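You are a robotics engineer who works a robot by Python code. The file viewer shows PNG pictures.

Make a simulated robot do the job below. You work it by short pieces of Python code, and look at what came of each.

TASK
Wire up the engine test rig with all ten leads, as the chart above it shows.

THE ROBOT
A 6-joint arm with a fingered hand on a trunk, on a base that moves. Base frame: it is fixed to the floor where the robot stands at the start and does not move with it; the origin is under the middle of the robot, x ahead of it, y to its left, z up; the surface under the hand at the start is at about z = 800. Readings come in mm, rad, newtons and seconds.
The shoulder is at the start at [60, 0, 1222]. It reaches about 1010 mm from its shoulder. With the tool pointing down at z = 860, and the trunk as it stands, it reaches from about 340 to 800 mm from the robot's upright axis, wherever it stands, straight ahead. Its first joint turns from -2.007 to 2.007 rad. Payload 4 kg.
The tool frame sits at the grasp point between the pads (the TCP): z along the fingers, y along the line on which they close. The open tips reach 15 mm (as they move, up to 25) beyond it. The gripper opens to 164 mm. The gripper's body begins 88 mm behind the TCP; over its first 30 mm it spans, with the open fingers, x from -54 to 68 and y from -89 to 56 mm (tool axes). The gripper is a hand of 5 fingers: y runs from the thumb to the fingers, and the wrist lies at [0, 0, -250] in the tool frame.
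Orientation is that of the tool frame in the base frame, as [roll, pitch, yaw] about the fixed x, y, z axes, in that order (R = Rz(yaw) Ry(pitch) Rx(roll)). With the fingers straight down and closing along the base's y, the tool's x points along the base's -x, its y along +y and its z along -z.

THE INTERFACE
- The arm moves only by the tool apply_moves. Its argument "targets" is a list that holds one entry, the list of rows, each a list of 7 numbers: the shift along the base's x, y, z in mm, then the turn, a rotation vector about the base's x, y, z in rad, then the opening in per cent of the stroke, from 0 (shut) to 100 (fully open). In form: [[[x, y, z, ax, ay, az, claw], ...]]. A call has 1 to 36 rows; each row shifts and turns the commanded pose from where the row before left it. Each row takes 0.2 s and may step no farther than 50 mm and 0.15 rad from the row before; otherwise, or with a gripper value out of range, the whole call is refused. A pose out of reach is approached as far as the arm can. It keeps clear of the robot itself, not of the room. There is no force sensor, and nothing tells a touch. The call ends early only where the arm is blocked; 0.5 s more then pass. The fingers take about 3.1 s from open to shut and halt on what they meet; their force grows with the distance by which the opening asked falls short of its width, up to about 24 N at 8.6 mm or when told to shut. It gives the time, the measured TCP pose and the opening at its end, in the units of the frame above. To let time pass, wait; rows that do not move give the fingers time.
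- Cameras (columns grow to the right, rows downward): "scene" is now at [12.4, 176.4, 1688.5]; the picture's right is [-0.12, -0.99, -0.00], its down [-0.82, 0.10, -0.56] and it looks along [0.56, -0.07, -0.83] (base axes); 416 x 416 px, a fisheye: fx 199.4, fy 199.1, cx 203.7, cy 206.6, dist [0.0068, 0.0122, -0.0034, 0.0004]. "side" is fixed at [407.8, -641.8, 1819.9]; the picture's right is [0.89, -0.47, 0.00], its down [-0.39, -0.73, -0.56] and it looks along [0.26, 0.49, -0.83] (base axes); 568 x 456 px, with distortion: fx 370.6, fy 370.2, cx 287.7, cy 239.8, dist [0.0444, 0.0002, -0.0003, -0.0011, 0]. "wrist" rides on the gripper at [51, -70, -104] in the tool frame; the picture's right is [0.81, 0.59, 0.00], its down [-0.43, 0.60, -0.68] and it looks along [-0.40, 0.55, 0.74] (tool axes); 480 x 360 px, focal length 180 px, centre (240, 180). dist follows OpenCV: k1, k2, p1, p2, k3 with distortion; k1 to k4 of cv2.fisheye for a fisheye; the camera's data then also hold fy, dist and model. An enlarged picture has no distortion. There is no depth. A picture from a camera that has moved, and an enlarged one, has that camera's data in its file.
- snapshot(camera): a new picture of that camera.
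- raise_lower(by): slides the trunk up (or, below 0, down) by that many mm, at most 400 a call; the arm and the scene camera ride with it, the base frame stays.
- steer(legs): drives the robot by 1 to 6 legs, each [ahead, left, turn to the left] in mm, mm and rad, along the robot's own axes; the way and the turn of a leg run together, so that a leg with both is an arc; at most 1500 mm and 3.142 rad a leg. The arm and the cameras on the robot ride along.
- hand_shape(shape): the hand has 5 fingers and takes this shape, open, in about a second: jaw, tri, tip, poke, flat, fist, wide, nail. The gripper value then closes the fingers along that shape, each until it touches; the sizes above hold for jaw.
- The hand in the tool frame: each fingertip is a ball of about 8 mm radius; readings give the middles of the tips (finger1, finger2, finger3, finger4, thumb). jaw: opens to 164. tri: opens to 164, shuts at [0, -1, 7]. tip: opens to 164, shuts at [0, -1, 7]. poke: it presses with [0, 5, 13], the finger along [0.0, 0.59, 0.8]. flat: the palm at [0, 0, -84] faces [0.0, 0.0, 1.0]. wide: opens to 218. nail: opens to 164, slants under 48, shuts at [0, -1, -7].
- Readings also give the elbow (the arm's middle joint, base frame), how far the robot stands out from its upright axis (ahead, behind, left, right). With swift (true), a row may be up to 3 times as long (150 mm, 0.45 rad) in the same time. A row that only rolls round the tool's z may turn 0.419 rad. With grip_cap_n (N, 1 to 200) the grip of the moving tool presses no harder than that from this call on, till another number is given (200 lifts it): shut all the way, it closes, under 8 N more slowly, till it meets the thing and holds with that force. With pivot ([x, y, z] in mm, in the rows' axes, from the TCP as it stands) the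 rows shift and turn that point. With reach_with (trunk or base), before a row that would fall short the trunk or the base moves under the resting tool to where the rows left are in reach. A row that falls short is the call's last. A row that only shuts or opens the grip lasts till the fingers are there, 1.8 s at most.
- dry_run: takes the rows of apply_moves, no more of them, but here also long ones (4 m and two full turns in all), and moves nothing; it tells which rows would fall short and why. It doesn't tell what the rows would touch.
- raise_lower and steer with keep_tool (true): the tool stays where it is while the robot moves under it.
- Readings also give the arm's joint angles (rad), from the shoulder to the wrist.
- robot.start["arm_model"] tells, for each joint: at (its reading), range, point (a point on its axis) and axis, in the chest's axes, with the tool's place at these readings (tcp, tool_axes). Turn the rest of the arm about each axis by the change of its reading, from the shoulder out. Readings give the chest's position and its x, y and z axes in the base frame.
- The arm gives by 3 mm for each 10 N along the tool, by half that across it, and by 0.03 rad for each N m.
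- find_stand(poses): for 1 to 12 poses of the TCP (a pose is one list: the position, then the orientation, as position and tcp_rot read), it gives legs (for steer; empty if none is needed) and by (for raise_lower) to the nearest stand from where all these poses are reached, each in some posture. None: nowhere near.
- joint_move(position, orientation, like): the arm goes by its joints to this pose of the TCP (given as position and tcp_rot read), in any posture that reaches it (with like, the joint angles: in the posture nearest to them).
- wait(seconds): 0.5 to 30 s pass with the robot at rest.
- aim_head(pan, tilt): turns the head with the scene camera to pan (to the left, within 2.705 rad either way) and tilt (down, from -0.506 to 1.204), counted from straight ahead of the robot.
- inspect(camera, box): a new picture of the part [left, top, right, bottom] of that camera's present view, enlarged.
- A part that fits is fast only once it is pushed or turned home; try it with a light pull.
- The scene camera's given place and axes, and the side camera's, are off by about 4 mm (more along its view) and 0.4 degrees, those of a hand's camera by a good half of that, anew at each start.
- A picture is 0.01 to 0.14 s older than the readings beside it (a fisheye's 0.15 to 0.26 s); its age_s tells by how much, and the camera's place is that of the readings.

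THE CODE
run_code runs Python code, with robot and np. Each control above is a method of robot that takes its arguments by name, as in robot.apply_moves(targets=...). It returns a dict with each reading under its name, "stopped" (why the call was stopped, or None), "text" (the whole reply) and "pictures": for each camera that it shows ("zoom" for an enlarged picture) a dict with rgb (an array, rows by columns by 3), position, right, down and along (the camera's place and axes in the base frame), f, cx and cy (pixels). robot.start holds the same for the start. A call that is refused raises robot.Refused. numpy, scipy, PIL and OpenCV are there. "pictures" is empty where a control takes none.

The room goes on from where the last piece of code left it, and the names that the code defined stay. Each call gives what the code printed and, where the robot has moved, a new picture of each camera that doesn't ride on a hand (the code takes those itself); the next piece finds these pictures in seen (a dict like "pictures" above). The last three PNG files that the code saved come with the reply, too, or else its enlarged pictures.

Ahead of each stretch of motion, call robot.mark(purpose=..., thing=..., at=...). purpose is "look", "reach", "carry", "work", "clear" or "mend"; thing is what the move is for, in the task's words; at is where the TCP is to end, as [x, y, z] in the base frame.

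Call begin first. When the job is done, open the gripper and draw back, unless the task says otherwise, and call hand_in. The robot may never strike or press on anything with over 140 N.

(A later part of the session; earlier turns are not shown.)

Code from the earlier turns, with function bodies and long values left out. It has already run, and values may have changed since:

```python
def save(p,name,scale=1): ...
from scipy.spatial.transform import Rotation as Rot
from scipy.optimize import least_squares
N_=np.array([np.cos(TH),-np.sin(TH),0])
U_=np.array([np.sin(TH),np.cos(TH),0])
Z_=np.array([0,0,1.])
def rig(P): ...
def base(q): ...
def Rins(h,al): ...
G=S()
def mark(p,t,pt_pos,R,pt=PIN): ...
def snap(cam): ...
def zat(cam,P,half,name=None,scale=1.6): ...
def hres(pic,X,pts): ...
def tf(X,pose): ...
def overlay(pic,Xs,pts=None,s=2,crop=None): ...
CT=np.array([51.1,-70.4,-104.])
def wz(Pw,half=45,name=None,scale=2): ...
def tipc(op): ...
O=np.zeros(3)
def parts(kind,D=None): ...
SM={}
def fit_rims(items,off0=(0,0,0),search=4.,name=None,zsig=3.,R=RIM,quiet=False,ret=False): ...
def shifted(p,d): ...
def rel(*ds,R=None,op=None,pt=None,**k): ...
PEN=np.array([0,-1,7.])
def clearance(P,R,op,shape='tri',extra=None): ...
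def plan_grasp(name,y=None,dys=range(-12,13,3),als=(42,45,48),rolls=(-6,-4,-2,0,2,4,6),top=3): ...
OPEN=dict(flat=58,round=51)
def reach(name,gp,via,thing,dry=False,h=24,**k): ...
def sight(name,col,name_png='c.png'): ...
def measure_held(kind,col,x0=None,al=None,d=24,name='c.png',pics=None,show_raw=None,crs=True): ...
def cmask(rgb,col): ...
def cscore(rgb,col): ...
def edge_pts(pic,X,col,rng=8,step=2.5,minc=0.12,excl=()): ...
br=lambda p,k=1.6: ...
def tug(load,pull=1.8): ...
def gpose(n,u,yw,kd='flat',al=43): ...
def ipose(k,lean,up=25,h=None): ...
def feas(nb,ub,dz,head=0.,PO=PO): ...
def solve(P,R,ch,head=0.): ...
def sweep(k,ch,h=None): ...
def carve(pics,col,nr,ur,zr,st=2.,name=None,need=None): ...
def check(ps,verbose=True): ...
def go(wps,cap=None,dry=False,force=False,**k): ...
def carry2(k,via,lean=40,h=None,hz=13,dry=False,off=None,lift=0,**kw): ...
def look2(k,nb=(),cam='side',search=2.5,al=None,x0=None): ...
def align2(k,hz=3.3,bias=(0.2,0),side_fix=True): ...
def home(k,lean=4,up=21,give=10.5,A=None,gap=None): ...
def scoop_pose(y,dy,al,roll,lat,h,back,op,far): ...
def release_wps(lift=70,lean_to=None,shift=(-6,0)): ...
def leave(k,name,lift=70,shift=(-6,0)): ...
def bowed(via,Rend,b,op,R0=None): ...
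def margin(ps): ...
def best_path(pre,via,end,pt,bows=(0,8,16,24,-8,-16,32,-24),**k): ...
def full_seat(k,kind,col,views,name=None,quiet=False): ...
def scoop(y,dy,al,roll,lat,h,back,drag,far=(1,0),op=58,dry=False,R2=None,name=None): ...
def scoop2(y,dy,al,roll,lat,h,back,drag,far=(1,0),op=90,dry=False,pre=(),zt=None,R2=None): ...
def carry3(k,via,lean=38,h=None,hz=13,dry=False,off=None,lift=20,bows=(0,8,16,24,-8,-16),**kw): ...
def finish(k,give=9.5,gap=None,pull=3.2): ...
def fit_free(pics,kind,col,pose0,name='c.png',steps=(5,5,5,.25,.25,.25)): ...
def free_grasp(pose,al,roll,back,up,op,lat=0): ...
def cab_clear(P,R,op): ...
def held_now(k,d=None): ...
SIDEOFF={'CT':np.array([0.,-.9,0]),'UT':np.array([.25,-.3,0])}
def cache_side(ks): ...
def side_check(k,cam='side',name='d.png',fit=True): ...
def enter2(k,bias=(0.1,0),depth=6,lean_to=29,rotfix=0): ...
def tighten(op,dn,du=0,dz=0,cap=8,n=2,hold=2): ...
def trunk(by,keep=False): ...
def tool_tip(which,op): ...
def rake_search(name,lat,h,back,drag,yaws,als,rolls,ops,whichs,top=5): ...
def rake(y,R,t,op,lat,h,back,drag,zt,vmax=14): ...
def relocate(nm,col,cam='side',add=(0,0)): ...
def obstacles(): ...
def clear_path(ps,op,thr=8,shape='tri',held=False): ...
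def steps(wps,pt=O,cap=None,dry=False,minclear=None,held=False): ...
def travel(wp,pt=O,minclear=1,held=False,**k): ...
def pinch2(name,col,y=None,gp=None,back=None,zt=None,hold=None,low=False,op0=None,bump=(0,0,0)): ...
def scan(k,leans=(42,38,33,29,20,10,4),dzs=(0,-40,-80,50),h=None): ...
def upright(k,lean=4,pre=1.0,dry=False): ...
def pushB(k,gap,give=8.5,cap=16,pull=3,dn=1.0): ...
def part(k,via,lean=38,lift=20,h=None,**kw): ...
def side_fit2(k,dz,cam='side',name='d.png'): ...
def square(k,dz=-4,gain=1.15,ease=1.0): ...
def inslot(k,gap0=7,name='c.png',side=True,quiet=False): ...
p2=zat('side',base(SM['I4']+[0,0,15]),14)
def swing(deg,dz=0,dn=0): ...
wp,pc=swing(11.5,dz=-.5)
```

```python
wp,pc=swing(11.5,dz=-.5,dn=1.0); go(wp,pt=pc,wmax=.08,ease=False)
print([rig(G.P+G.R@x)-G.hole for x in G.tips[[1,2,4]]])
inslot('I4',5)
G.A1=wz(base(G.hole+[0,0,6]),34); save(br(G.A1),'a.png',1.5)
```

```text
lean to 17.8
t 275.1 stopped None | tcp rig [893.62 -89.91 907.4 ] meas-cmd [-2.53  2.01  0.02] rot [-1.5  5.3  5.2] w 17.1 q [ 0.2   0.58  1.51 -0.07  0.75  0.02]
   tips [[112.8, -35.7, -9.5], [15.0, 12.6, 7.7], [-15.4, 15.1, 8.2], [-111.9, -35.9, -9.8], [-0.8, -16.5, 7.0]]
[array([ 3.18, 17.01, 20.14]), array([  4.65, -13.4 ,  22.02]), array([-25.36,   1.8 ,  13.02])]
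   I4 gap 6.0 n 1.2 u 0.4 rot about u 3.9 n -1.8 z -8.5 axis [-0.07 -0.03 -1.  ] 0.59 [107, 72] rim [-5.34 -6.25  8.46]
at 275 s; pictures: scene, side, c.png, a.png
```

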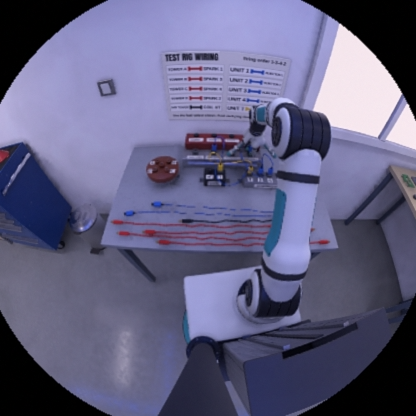

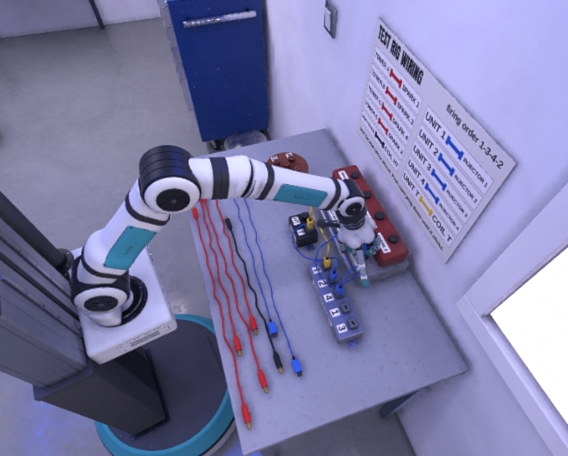

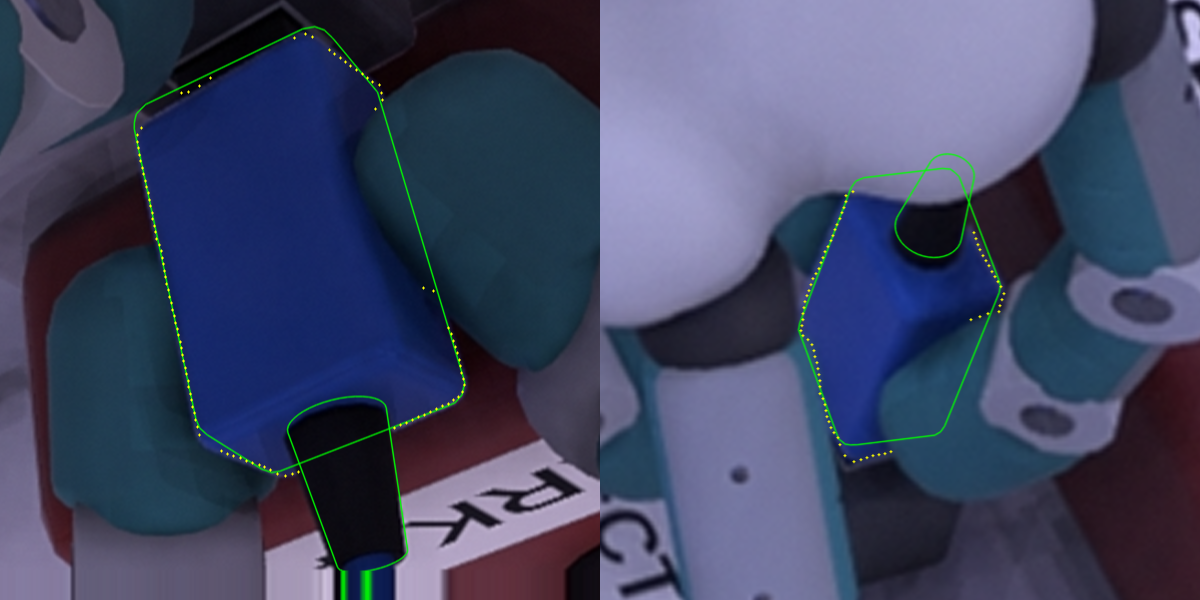

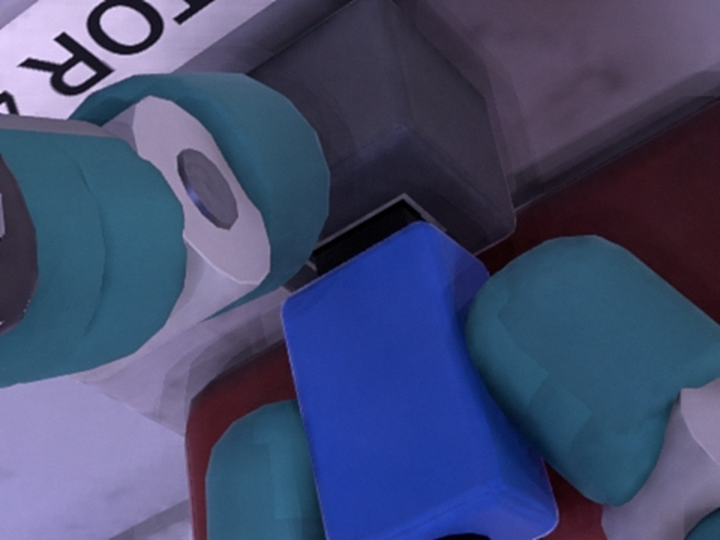

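```python
def inslot(k,gap0=7,name='c.png',side=True,quiet=False):
    kd,col=G.kind,G.col; o0=G.hole-SM[k]; ld=rig(G.P-G.cP)
    pw=wz(base(G.hole+[0,0,16]),42); pr=wz(base(G.hole),28); best=None
    pics=[pw]
    if side and k in SIDEOFF: pics.append(shifted(zat('side',base(SM[k]+[0,0,15]),38),-SIDEOFF[k]))
    o1=o0-[ld[0]*.6,0,np.clip(ld[2]-G.mc0,0,9)*.7]
    o,ob=fit_rims([(pr,k)],off0=o1,search=3.5,zsig=.02,quiet=True,ret=True,name='b.png'); n=len(ob[0][2])
    if n<6 or np.linalg.norm(o-o1)>5.5: o=o1; print('  no rim')
    ray=base(G.hole)-(G.cP+G.R@CT); ray/=np.linalg.norm(ray)
    Rw=np.stack([U_,N_,-Z_],1); PT=parts(kd)
    def mk(w,i):
        R=Rot.from_rotvec(U_*np.radians(w[3])+N_*np.radians(w[4])+Z_*np.radians(w[5])).as_matrix()@Rw
        return base(SM[k]+[w[1],w[2],0])-R[:,2]*w[0]+(base(o)+ray*w[6] if i==0 else 0),R
    w=np.array([gap0,0,0,0,0,0.,0]); bd=np.array([[-3,-5,-5,-30,-30,-15,-8],[16,5,5,30,30,15.,8]])
    for rg in (14,10,6,3,3):
        E=[]
        for i,p in enumerate(pics):
            M={j:tf(v,mk(w,i)) for j,v in PT.items()}; E.append(edge_pts(p,M['body'],col,rng=rg if i==0 else min(rg,7),excl=[M['boot']] if 'boot' in M else [],step=1.5 if i else 3))
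        s=least_squares(lambda w:np.concatenate([(hres(p,tf(PT['body'],mk(w,i)),e)-.25*i)*(1+i) for i,(p,e) in enumerate(zip(pics,E)) if len(e)]+[[w[1]*3,w[2]*3,w[3]*.1,w[4]*.1,w[5]*(.4 if kd=='flat' else 5),w[6]*.5]]),w,loss='cauchy',f_scale=.6,bounds=bd); w=s.x
    R=mk(w,0)[1]; G.slot=(w,R)
    print('  ',k,'gap %.1f n %.1f u %.1f top back %.1f top right %.1f yaw %.1f depth %.1f'%tuple(w),np.median(abs(s.fun)).round(2),[len(e) for e in E],'rim',o+rig(ray*w[6]),n)
    if name: save(np.hstack([overlay(p,[tf(v,mk(w,i)) for j,v in PT.items() if j!='tip'],e,2.2 if i==0 else 4,600) for i,(p,e) in enumerate(zip(pics,E))]),name)
    return w
inslot('I4',5.5)
```

```text
I4 gap 4.3 n 1.1 u -0.4 top back 3.6 top right -1.5 yaw -1.2 depth -2.3 0.43 [114, 71] rim [-3.22 -6.29  9.51] 24
at 275 s; pictures: b.png, c.png
```

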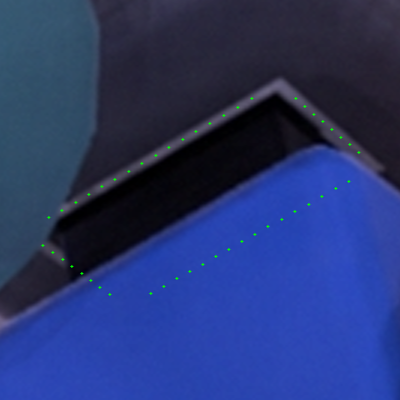

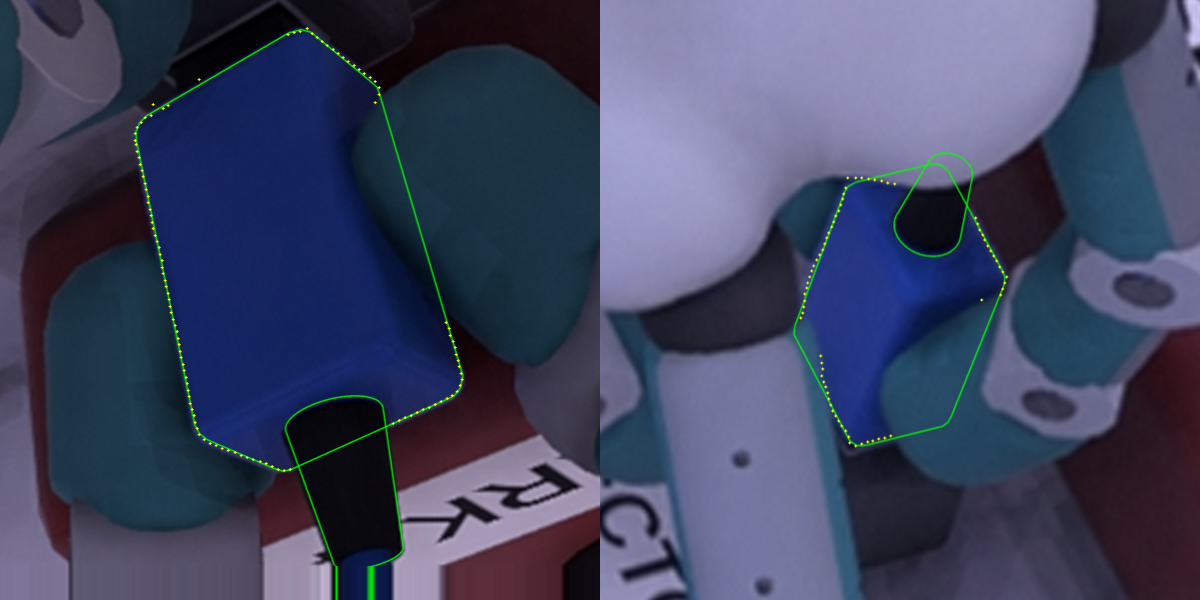

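```python
z0=G.P[2]; rel([-3.8,-.5,-1],[-.3,0,-5],[0,0,-5.5],pt=PEN,vmax=5.5,ease=False)
print('down',z0-G.P[2],'load',(G.P-G.cP)[2]-G.mc0); print([rig(G.P+G.R@x)-G.hole for x in G.tips[[1,2,4]]])
inslot('I4',2)
G.A2=wz(base(G.hole+[0,0,0]),34); save(br(G.A2),'a.png',1.5)
```

```text
t 276.2 stopped None | tcp rig [894.17 -90.84 901.1 ] meas-cmd [2.12 1.58 5.22] rot [ 1.2 -4.8  3.7] w 19.0 q [ 0.2   0.59  1.52 -0.07  0.72  0.02]
   tips [[112.3, -36.8, -10.9], [14.0, 17.1, 7.8], [-14.0, 17.3, 8.3], [-112.9, -37.4, -11.0], [-0.8, -16.5, 7.0]]
down 6.2999999999999545 load 5.81739672594199
[array([ 8.07, 14.98, 15.36]), array([  7.38, -13.  ,  16.35]), array([-24.7 ,   0.93,   6.58])]
   I4 gap 2.9 n 1.2 u 0.0 top back 11.0 top right -1.1 yaw -7.9 depth -2.0 0.34 [101, 67] rim [-8.17 -5.67  5.55] 28
at 277 s; pictures: scene, side, b.png, c.png, a.png
```

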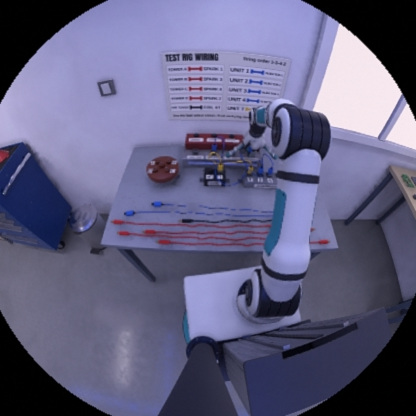

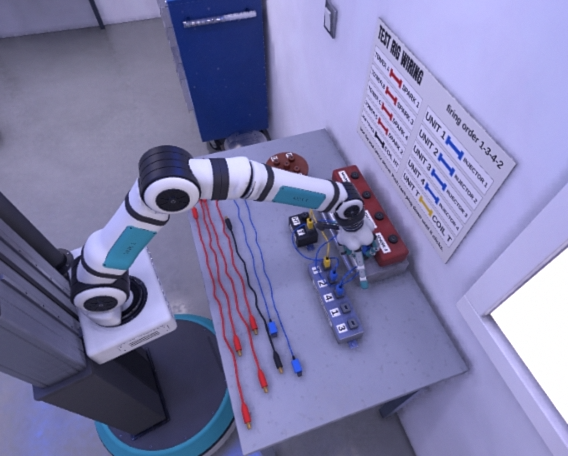

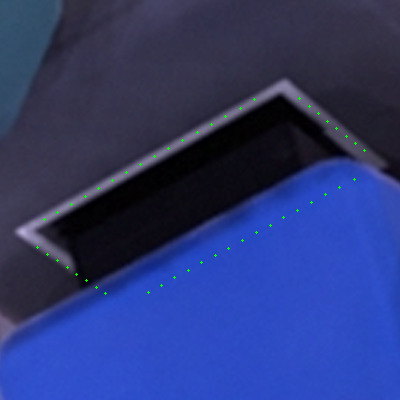

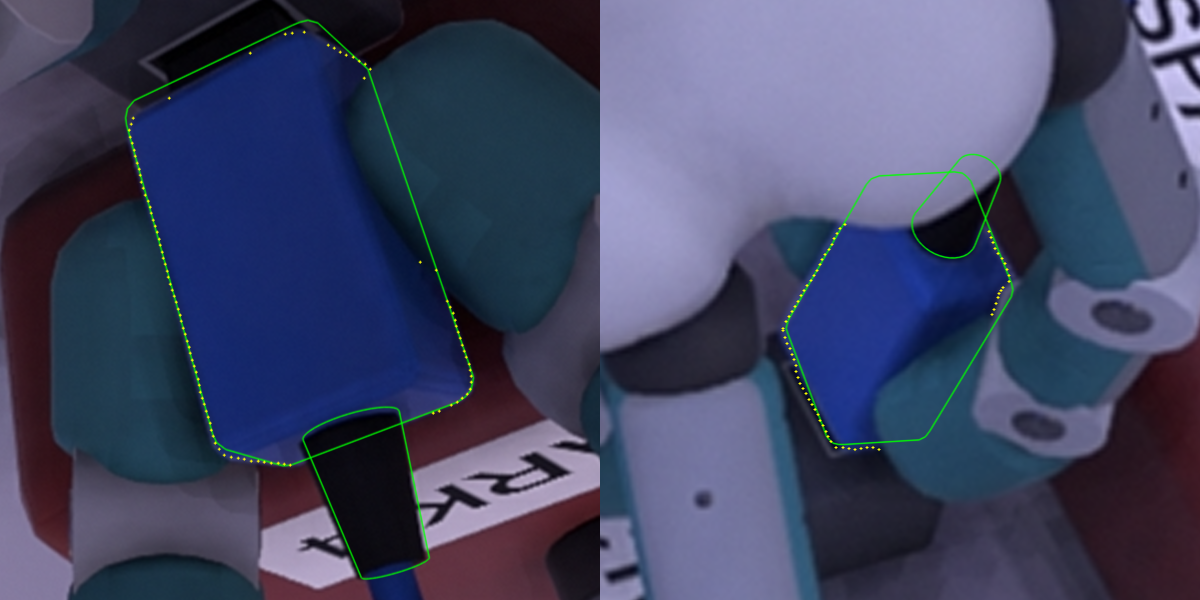

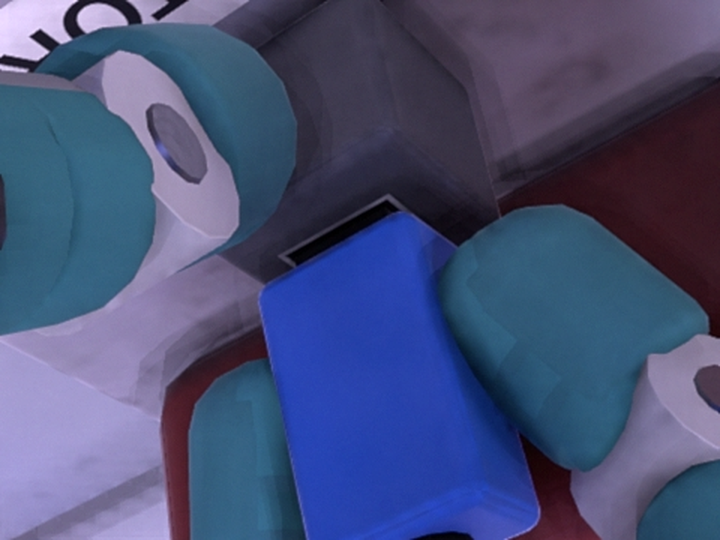

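```python
def Mpose(n,z,op,lean,u=0.):
    R=Rins(G.h,lean); return (base(G.hole+[n,u,z])-R@tipc(op),R,op)
print(rig(G.cP+G.cR@tipc(18))-G.hole)
wp=[Mpose(2.5,14.5,22,16),Mpose(5,16,32,12),Mpose(11,17,41,8),Mpose(16,17,38,5),Mpose(16,17,28,4),Mpose(14.3,17,18,4)]
wp+=[(wp[-1][0]+base([.8,0,0]),wp[-1][1],8),(wp[-1][0]+base([.8,0,0]),wp[-1][1],4)]
print([rig(w[0])-G.hole for w in wp])
mark('mend',G.thing,wp[-1][0],wp[-1][1],O)
steps(wp,pt=O)
print([rig(G.P+G.R@x)-G.hole for x in G.tips[[1,2,4]]])
G.A1=wz(base(G.hole+[0,0,6]),34); save(br(G.A1),'a.png',1.5)
```

```text
[ 1.99 -0.52 10.51]
[array([-14.21,   0.  ,  16.99]), array([-15.45,   0.  ,  18.81]), array([-12.81,   0.  ,  20.72]), array([-6.37, -0.  , 22.07]), array([-2.24, -0.  , 22.74]), array([ 0.09, -0.  , 23.02]), array([ 0.89, -0.  , 23.02]), array([ 0.89, -0.  , 23.02])]
t 279.7 stopped None | tcp rig [905.28 -90.72 906.7 ] meas-cmd [-0.87  1.92  0.82] rot [-1.   0.2 -1.1] w 21.0 q [ 0.22  0.77  1.17  0.01  1.13 -0.07]
   tips [[101.4, -32.3, 0.3], [14.8, 10.7, 4.0], [-14.9, 9.9, 4.6], [-98.9, -32.6, 0.6], [-0.2, -6.8, 2.8]]
[array([10.99, 16.71, 20.58]), array([ 10.2 , -12.99,  19.96]), array([-6.57,  1.73, 20.58])]
at 280 s; pictures: scene, side, a.png
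```

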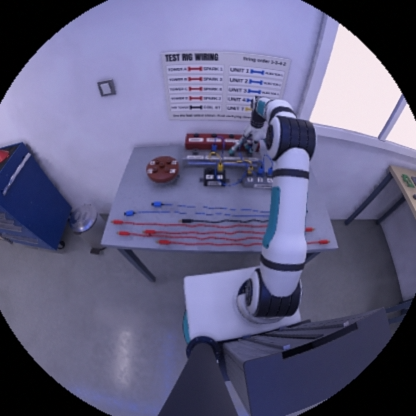

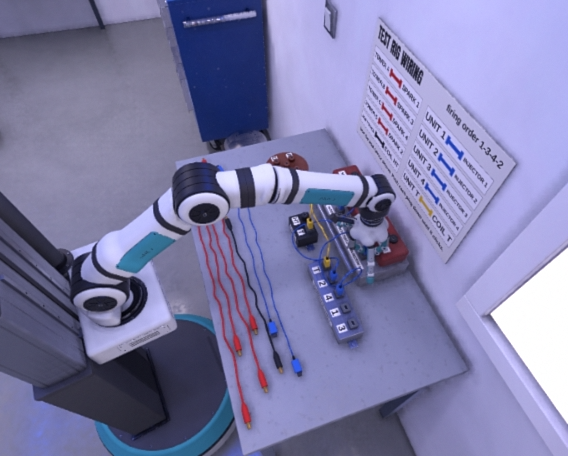

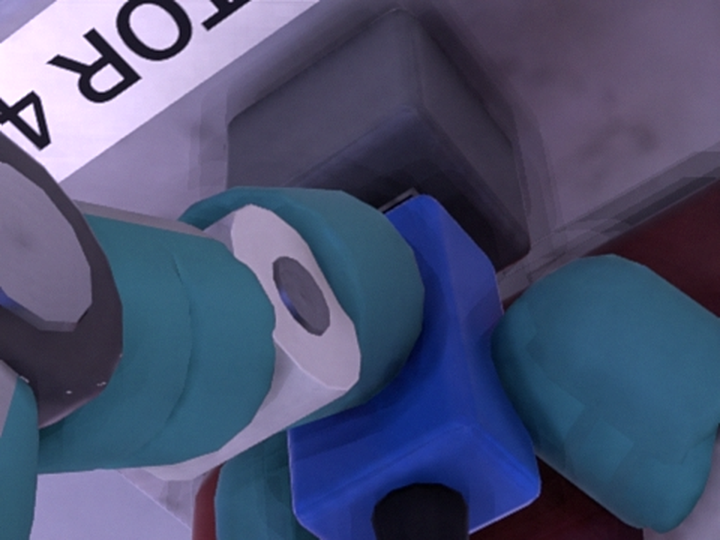

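```python
inslot('I4',4,side=False)
pose=measure_held('flat','blue',al=12,d=15,name='d.png'); print(rig(pose[0])-G.hole,rig(pose[1][:,2]))
zat('scene',base(SM['I4']+[0,0,15]),16,'s.png');
```

```text
I4 gap 3.2 n 0.0 u 0.9 top back 5.5 top right 0.0 yaw 1.4 depth 0.2 0.24 [94] rim [-2.49 -6.72  7.29] 9
  held: face [ 0.19  4.11 21.58] alpha,lean,roll [ 1.84 -1.19  1.36] | pinch behind face 17.5 off axis [-0.47  5.65 -0.  ] (np.float64(0.29), 98)
[6.49 0.16 1.78] [ 0.04 -0.02 -1.  ]
at 280 s; pictures: c.png, d.png, s.png
```

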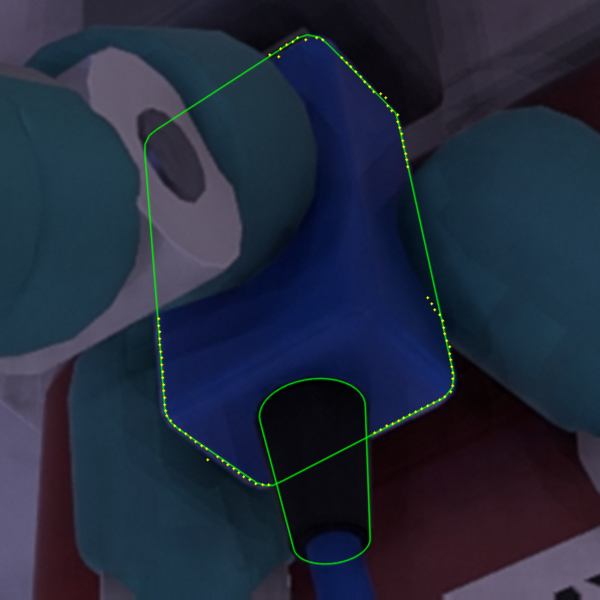

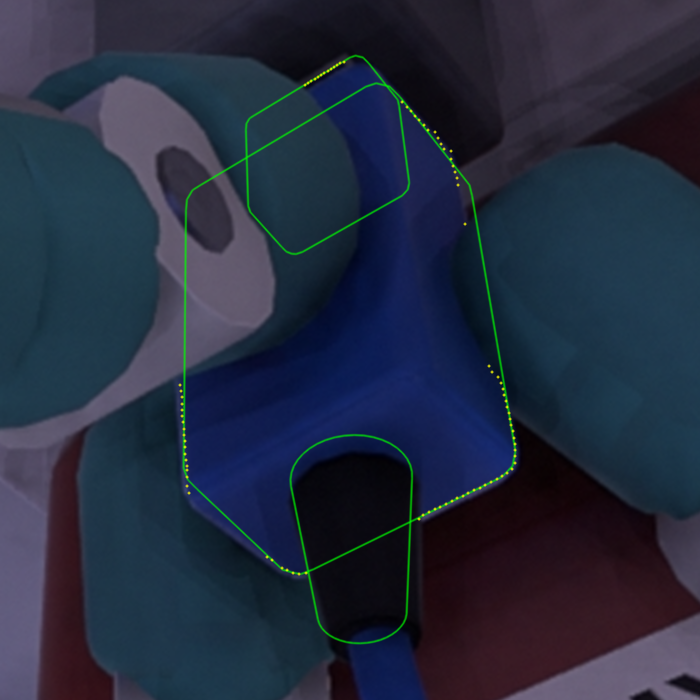

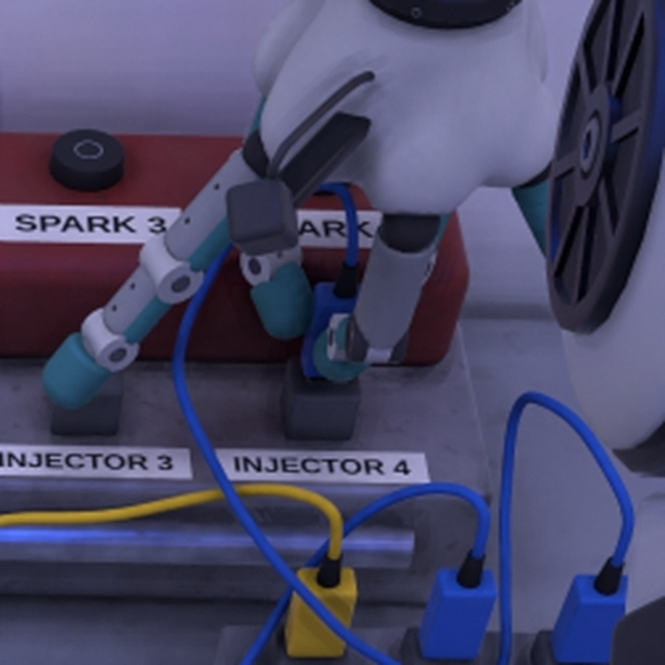

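```python
G.mc0=0.3; z0=G.P[2]; mark('work',G.thing,G.cP+base([-3,0,-4]),G.cR,O)
rel([-2.8,-.4,-1],[-.8,0,-5.5],[-.6,0,-6],pt=PEN,vmax=6.2,ease=False)
load=(G.P-G.cP)[2]-G.mc0; print('down',z0-G.P[2],'load',load); print([rig(G.P+G.R@x)-G.hole for x in G.tips[[1,2,4]]])
G.A2=wz(base(G.hole+[0,0,6-load]),34); save(np.hstack([br(G.A1),br(G.A2)]),'a.png',1.5)
```

```text
t 280.7 stopped None | tcp rig [903.08 -92.18 899.9 ] meas-cmd [1.13 0.87 6.52] rot [ 3.  -4.8 -0.1] w 20.2 q [ 0.23  0.77  1.19  0.01  1.1  -0.07]
   tips [[99.1, -31.8, 0.0], [15.3, 7.7, 2.5], [-14.6, 6.6, 3.1], [-92.9, -30.5, 4.5], [0.1, 0.0, -2.0]]
down 6.800000000000068 load 6.219445624842433
[array([ 5.68, 15.77, 15.17]), array([  4.63, -14.13,  14.4 ]), array([-2.33,  0.56, 19.04])]
at 281 s; pictures: scene, side, a.png
```

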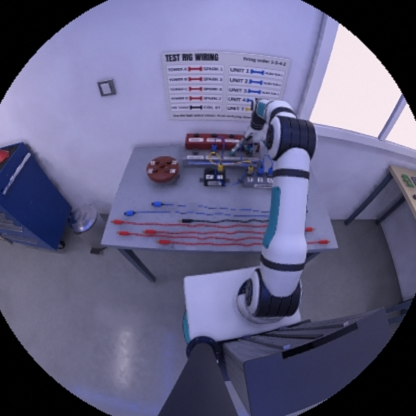

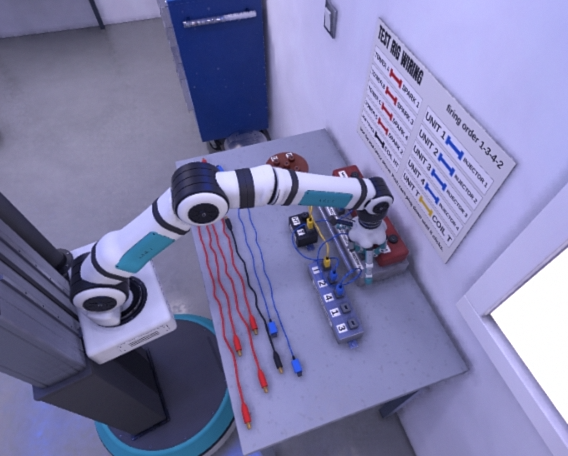

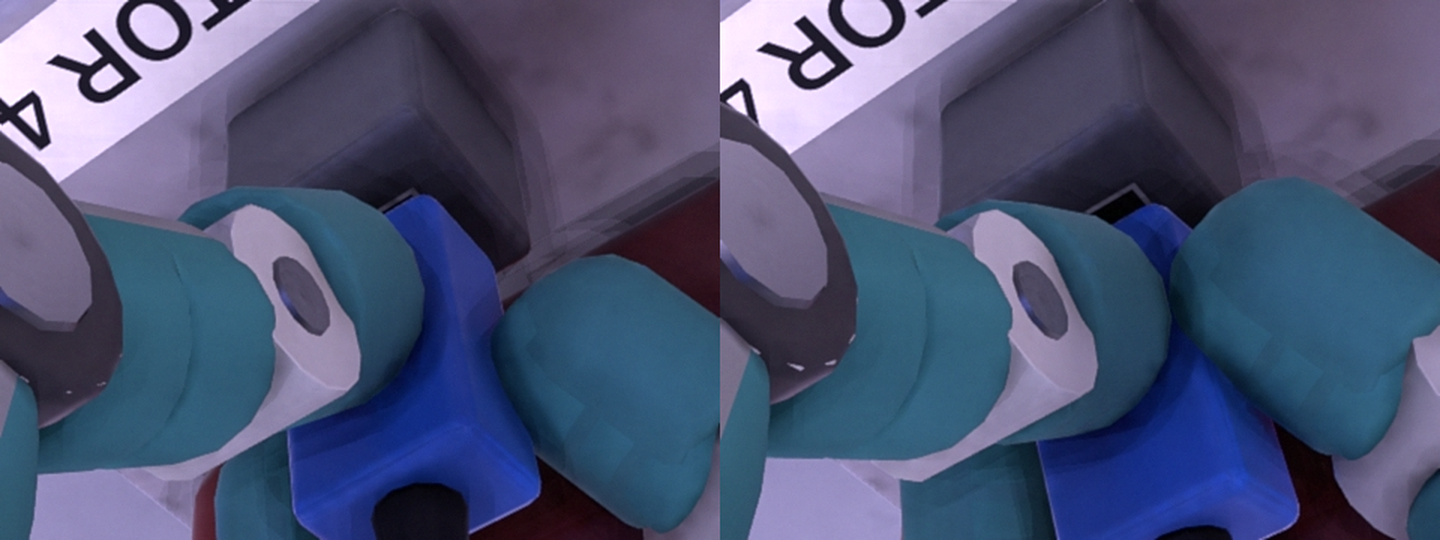

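```python
inslot('I4',5,side=False)
zat('side',base(SM['I4']+[0,0,15]),30,'s.png');
p=snap('wrist'); save(br(p,1.4),'w.png',2)
```

```text
I4 gap 3.1 n -0.0 u -0.3 top back 10.0 top right 0.5 yaw 0.4 depth 4.0 0.23 [84] rim [-1.   -5.57  1.07] 11
at 281 s; pictures: c.png, s.png, w.png
```

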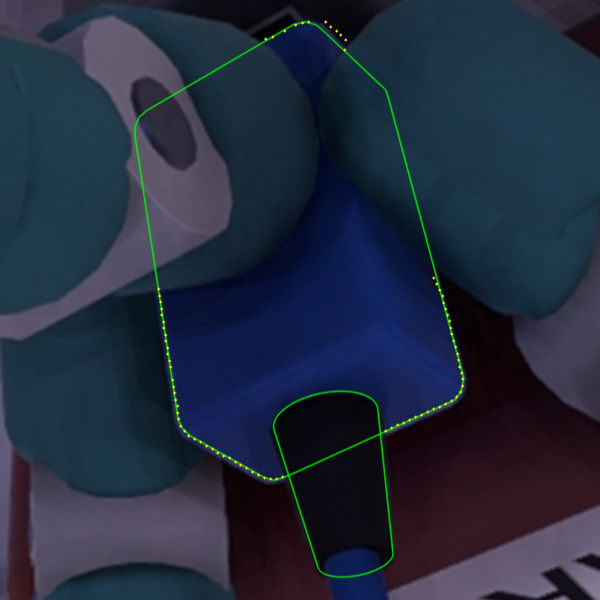

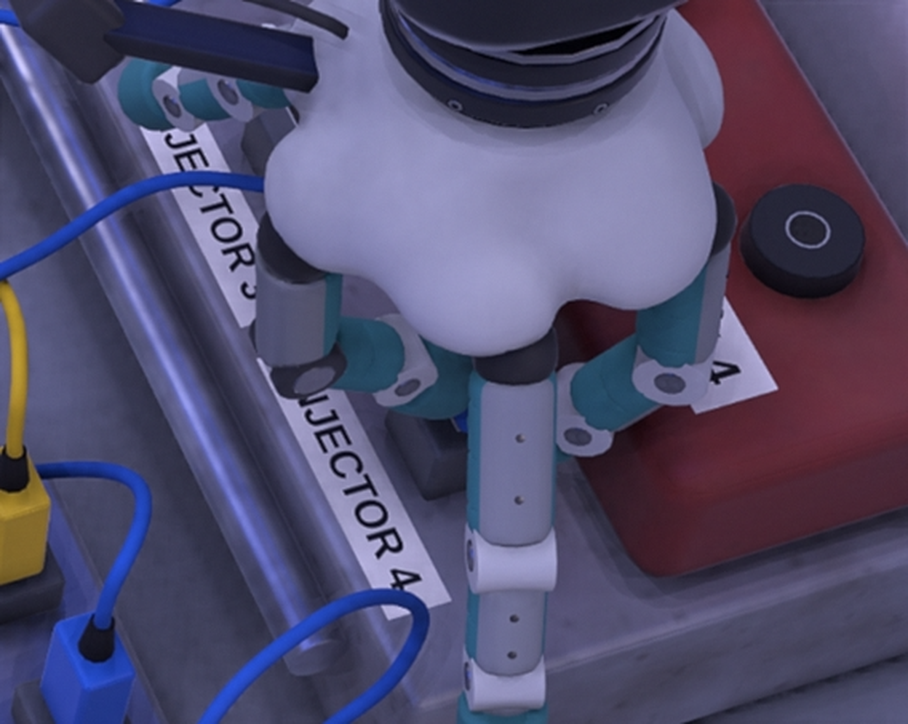

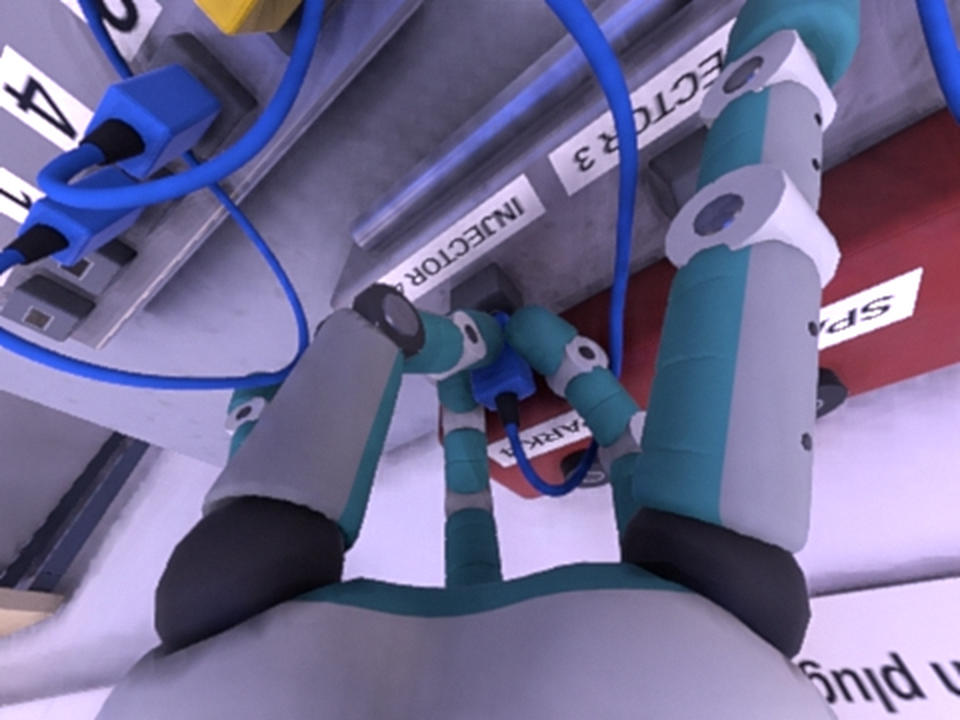

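```python
G.hole=G.hole+[2,0,-.5]; R1=Rins(G.h,4); print(rig(G.cP)-G.hole)
T=lambda n,z,op:(base(G.hole+[n,0,z]),R1,op)
wp=[T(-5,17,14),T(-5,19,24),T(-5,20,34),T(-4,21,42),T(-1,23,42),T(1.5,26,36),T(1.8,27.5,27),T(1.2,27.5,18),T(.6,27.5,4)]
for w in wp[3:7]: clear_path([(w[0],w[1])],w[2],thr=5)
mark('mend',G.thing,wp[-1][0],R1,O)
steps(wp,pt=O)
print([rig(G.P+G.R@x)-G.hole for x in G.tips[[1,2,4]]])
G.A1=wz(base(G.hole+[0,0,6]),34); save(br(G.A1),'a.png',1.5)
```

```text
[-5.31 -0.4  11.02]
  near: {'f3-cover': (-3.2, 0), 'f2-cover': (-3.2, 0)}
  near: {'f3-cover': (-4.7, 0), 'f2-cover': (-4.7, 0)}
  near: {'f3-cover': (-3.8, 0), 'f2-cover': (-3.8, 0)}
  near: {'f3-cover': (-0.6, 0), 'f2-cover': (-0.6, 0)}
t 283.8 stopped None | tcp rig [910.68 -92.21 911.4 ] meas-cmd [2.81 0.44 1.54] rot [ 2.   2.2 -3.1] w 29.9 q [ 0.22  0.78  1.14  0.01  1.15 -0.07]
   tips [[99.2, -33.1, -0.5], [7.8, 11.4, 1.4], [-10.1, 11.8, 1.8], [-96.9, -31.0, 1.0], [-0.3, -13.5, 1.2]]
[array([14.91,  8.2 , 28.43]), array([15.28, -9.7 , 28.02]), array([-9.98,  0.18, 26.93])]
at 284 s; pictures: scene, side, a.png
```

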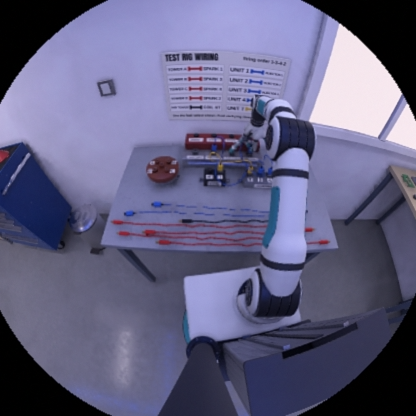

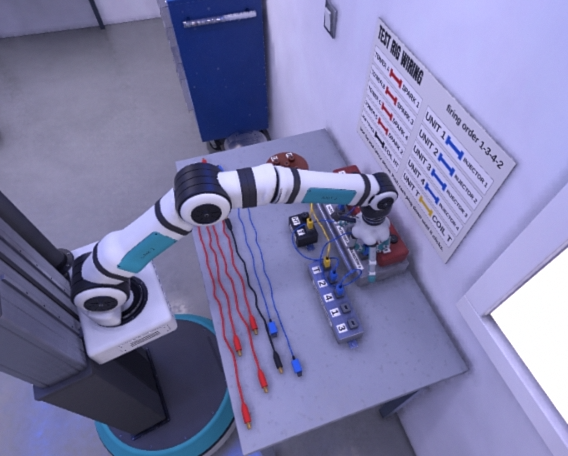

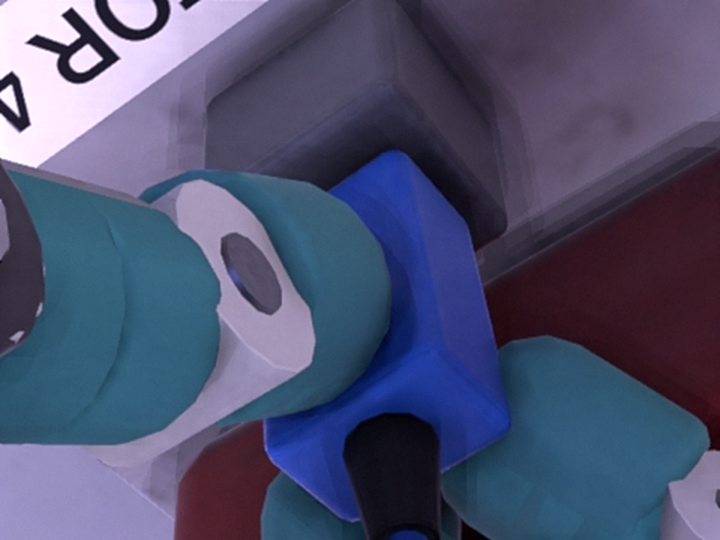

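```python
G.mc0=0.8
for dz in (0,-5): print({'-'.join(k):round(float(v),1) for k,v in clearance(G.cP+[0,0,dz],G.cR,14).items() if v<6})
mark('work',G.thing,G.cP+G.cR@PEN-[0,0,3],G.cR,PEN)
rel([-1.5,0,-4],[-.5,0,-4.5],[0,0,-3.5],pt=PEN,vmax=5,ease=False); load=(G.P-G.cP)[2]-G.mc0; print(load)
c=base(G.hole+[0,0,6]); A2=wz(c+[0,0,-load],34); tug(load,3.2); A3=wz(c,34)
save(np.hstack([br(G.A1),br(A2),br(A3)]),'a.png',1.3)
```

```text
{'f3-cover': 4.1, 'f2-cover': 4.1}
{'f3-cover': 1.1, 'f2-cover': 1.1}
t 284.7 stopped None | tcp rig [909.16 -92.24 909.3 ] meas-cmd [ 3.3   0.4  11.44] rot [ -0.  -12.8  -2.1] w 29.1 q [ 0.22  0.78  1.16  0.01  1.12 -0.07]
   tips [[88.9, -28.9, 5.2], [7.4, 12.5, 1.4], [-7.3, 12.2, 2.3], [-90.1, -29.9, 4.5], [-0.4, -12.2, 0.5]]
10.643033193258201
t 285.4 stopped None | tcp rig [907.27 -91.12 910.4 ] meas-cmd [ 1.41  1.52 -1.3 ] rot [-4.   5.2 -3.1] w 28.7 q [ 0.22  0.77  1.16  0.01  1.15 -0.07]
   tips [[88.9, -28.9, 5.2], [7.4, 12.5, 1.4], [-7.7, 12.2, 2.4], [-90.1, -29.9, 4.5], [-0.4, -12.2, 0.5]]
  came up 1.1
at 285 s; pictures: scene, side, a.png
```

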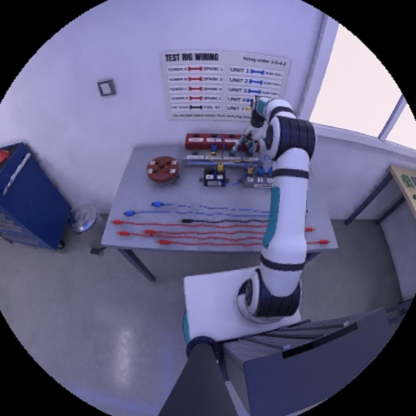

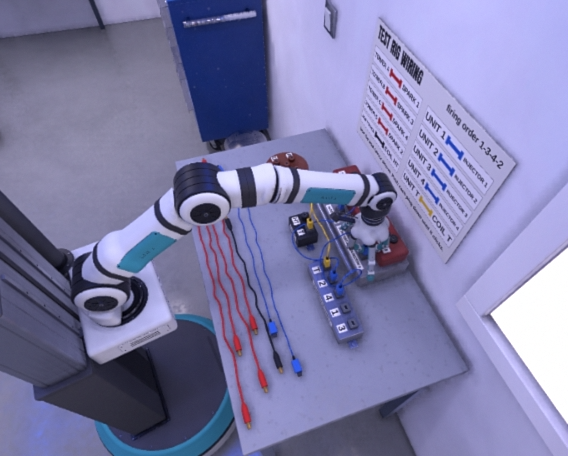

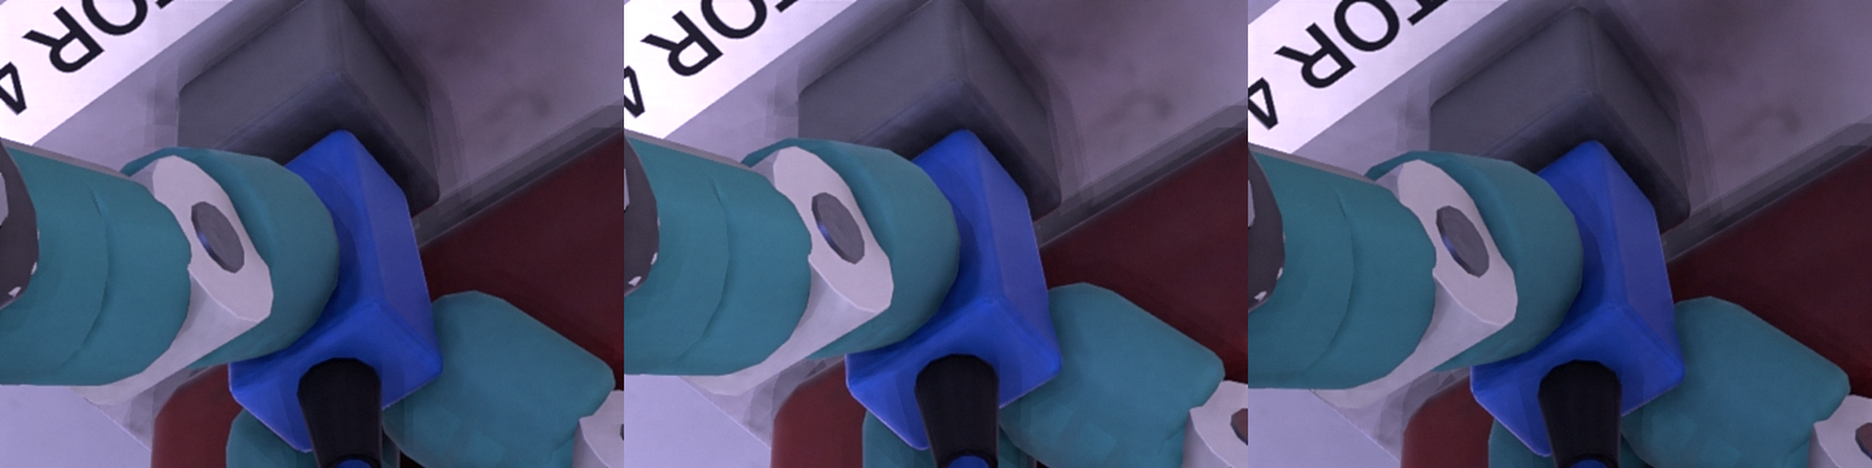

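```python
def release_wps(lift=70,lean_to=None,shift=(-6,0)):
    R0=G.cR; p=G.cP
    return [(p+[0,0,-1.5],R0,19),(p+base([-2,0,2]),R0,31),(p+base([-3.5,0,15]),R0,41),(p+base([-5,0,39]),R0,52),(p+base([shift[0],shift[1],lift]),R0,56)]
for w in release_wps(): clear_path([(w[0],w[1])],w[2],thr=4)
leave('I4','b1L',lift=72,shift=(-22,0))
full_seat('I4','flat','blue',[('side',['I3']),('scene',['I3'])],'a.png');
zat('scene',base([820,-60,870]),45,'s.png');
```

```text
t 287.0 stopped None | tcp rig [883.49 -91.79 983.2 ] meas-cmd [-0.38  0.85 -0.5 ] rot [-2.   5.2 -3.1] w 54.1 q [ 0.23  0.65  1.18  0.01  1.25 -0.07]
   tips [[111.5, -35.7, -10.9], [20.2, 29.2, 6.1], [-20.3, 27.8, 7.5], [-113.0, -37.4, -10.8], [-0.1, -36.5, 6.7]]
   I4 gap 0.0 n -0.2 u -0.5 tilts 0.3 -2.4 yaw -0.9 0.17 [64, 73]
at 287 s; pictures: scene, side, a.png, s.png
```

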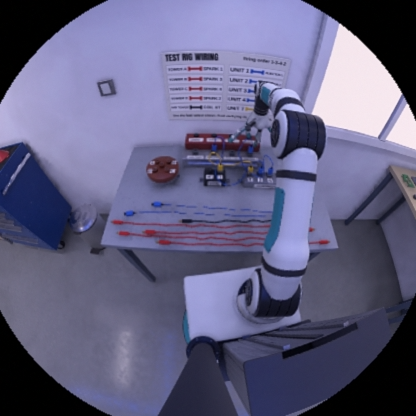

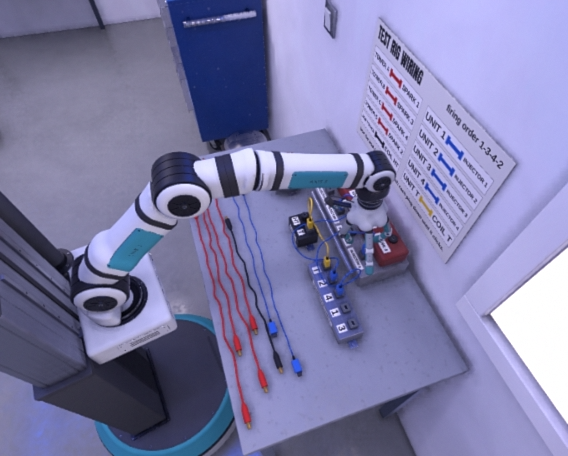

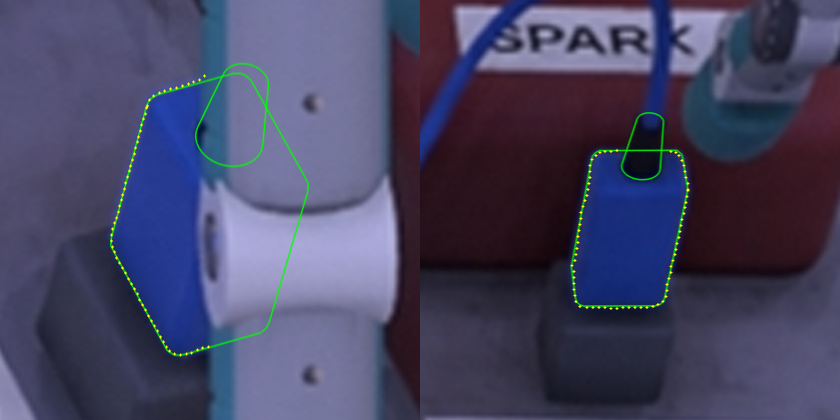

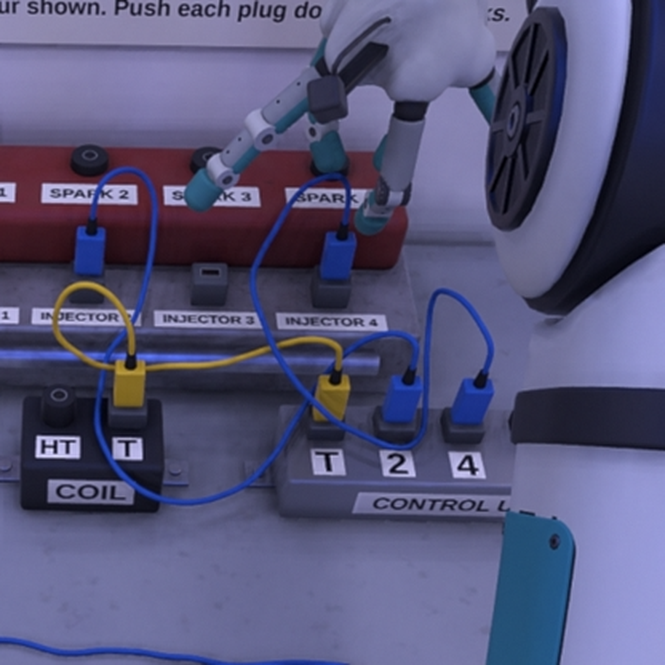

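```python
relocate('b3R','blue'); relocate('b3L','blue',cam='scene'); relocate('b4L','blue',cam='scene')
print(G.lying['b3R'],G.lying['b3L'],G.lying['b4L'])
gp=plan_grasp('b3R')
for n_,u_ in ((636,351),(640,310),(643,290),(646,270),(650,250)):
    print(n_,u_); plan_grasp('b3L',y=(n_,u_,1.62,'flat'),top=1)
```

```text
plug [ 612.44 -338.14  807.8 ] yaw deg -89.3 res 0.26 n 78
  plug [630.48 349.8  807.8 ] yaw deg 90.1 res 0.06 n 38
  plug [576.91 469.42 807.8 ] yaw deg 99.5 res 0.05 n 37
(np.float64(612.4370762532527), np.float64(-338.1401137819431), np.float64(-1.5578433461211787), 'flat') (np.float64(630.4790126970354), np.float64(349.79660394561233), np.float64(1.572891195831147), 'flat') (np.float64(576.9138834602143), np.float64(469.41604950218533), np.float64(1.7360971754629009), 'flat')
   -0.8 (-12, 42, 0, {'f2-LkR': 0.5})
   -0.8 (-12, 45, 0, {'f2-LkR': 0.6})
   -1.2 (-12, 48, 0, {'f2-LkR': 0.6})
636 351
   1.5 (12, 48, -6, {})
640 310
   0.7 (0, 42, -6, {'f1-cap': 2.9})
643 290
   0.7 (0, 42, -6, {'f1-cap': 2.9})
646 270
   2.6 (-12, 42, -6, {})
650 250
   5.0 (-9, 42, 0, {})
at 287 s; pictures: c.png
```

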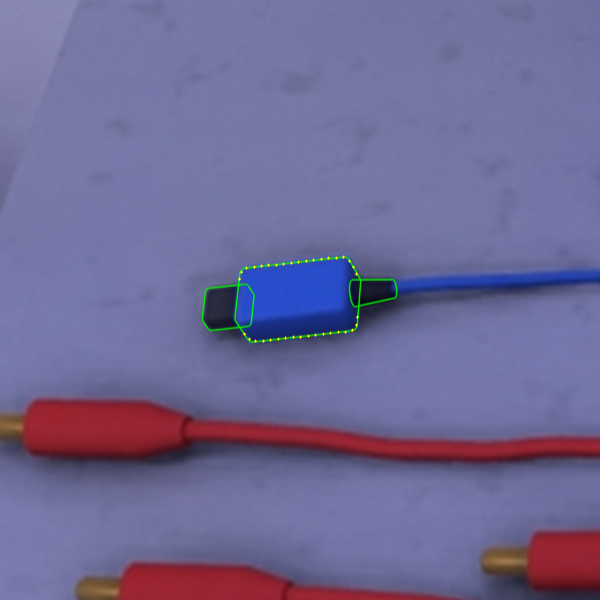

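```python
G.thing='blue lead for UNIT 3 - INJECTOR 3'
OPEN['flat']=56
gp=(-6,42,0)
via=[((800,-135,1005),.15),((690,-245,960),.6),((625,-315,885),.97)]
ps=reach('b3R',gp,via,G.thing,dry=True); print(G.qs[[0,5,10,-1]])
if not G.problem:
    reach('b3R',gp,via,G.thing); y=sight('b3R','blue'); plan_grasp('b3R',y=(y[0],y[1],y[3],'flat'))
```

```text
rows 17 q end [ 0.39  0.4   2.2  -1.23  0.89 -0.72] min|J6| 0.89 max step 0.13
[[ 0.23  0.61  1.24 -0.01  1.25 -0.11]
 [ 0.29  0.39  1.58 -0.27  1.28 -0.52]
 [ 0.32  0.33  1.87 -0.65  1.13 -0.81]
 [ 0.39  0.4   2.2  -1.23  0.89 -0.72]]
  rows 17 q end [ 0.39  0.4   2.2  -1.23  0.89 -0.72] min|J6| 0.89 max step 0.13
  rows 17 q end [ 0.39  0.4   2.2  -1.23  0.89 -0.72] min|J6| 0.89 max step 0.13
t 290.9 stopped None | tcp rig [ 612.27 -326.88  858.1 ] meas-cmd [ 1.47 -0.01 -0.23] rot [2.5 3.8 5.8] w 55.7 q [ 0.38  0.4   2.2  -1.23  0.89 -0.72]
   tips [[111.4, -36.3, -9.1], [20.7, 29.0, 5.4], [-21.2, 29.4, 7.4], [-113.0, -37.4, -10.8], [-0.1, -36.5, 6.7]]
  plug [ 611.49 -335.95  809.57] yaw deg -89.0 res 0.12 n 98
   -2.0 (-12, 42, 0, {'f2-LkR': -0.7})
   -2.2 (-12, 45, 0, {'f2-LkR': -0.7})
   -2.6 (-12, 42, -2, {'f2-LkR': -0.5})
at 291 s; pictures: scene, side, a.png, c.png
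```

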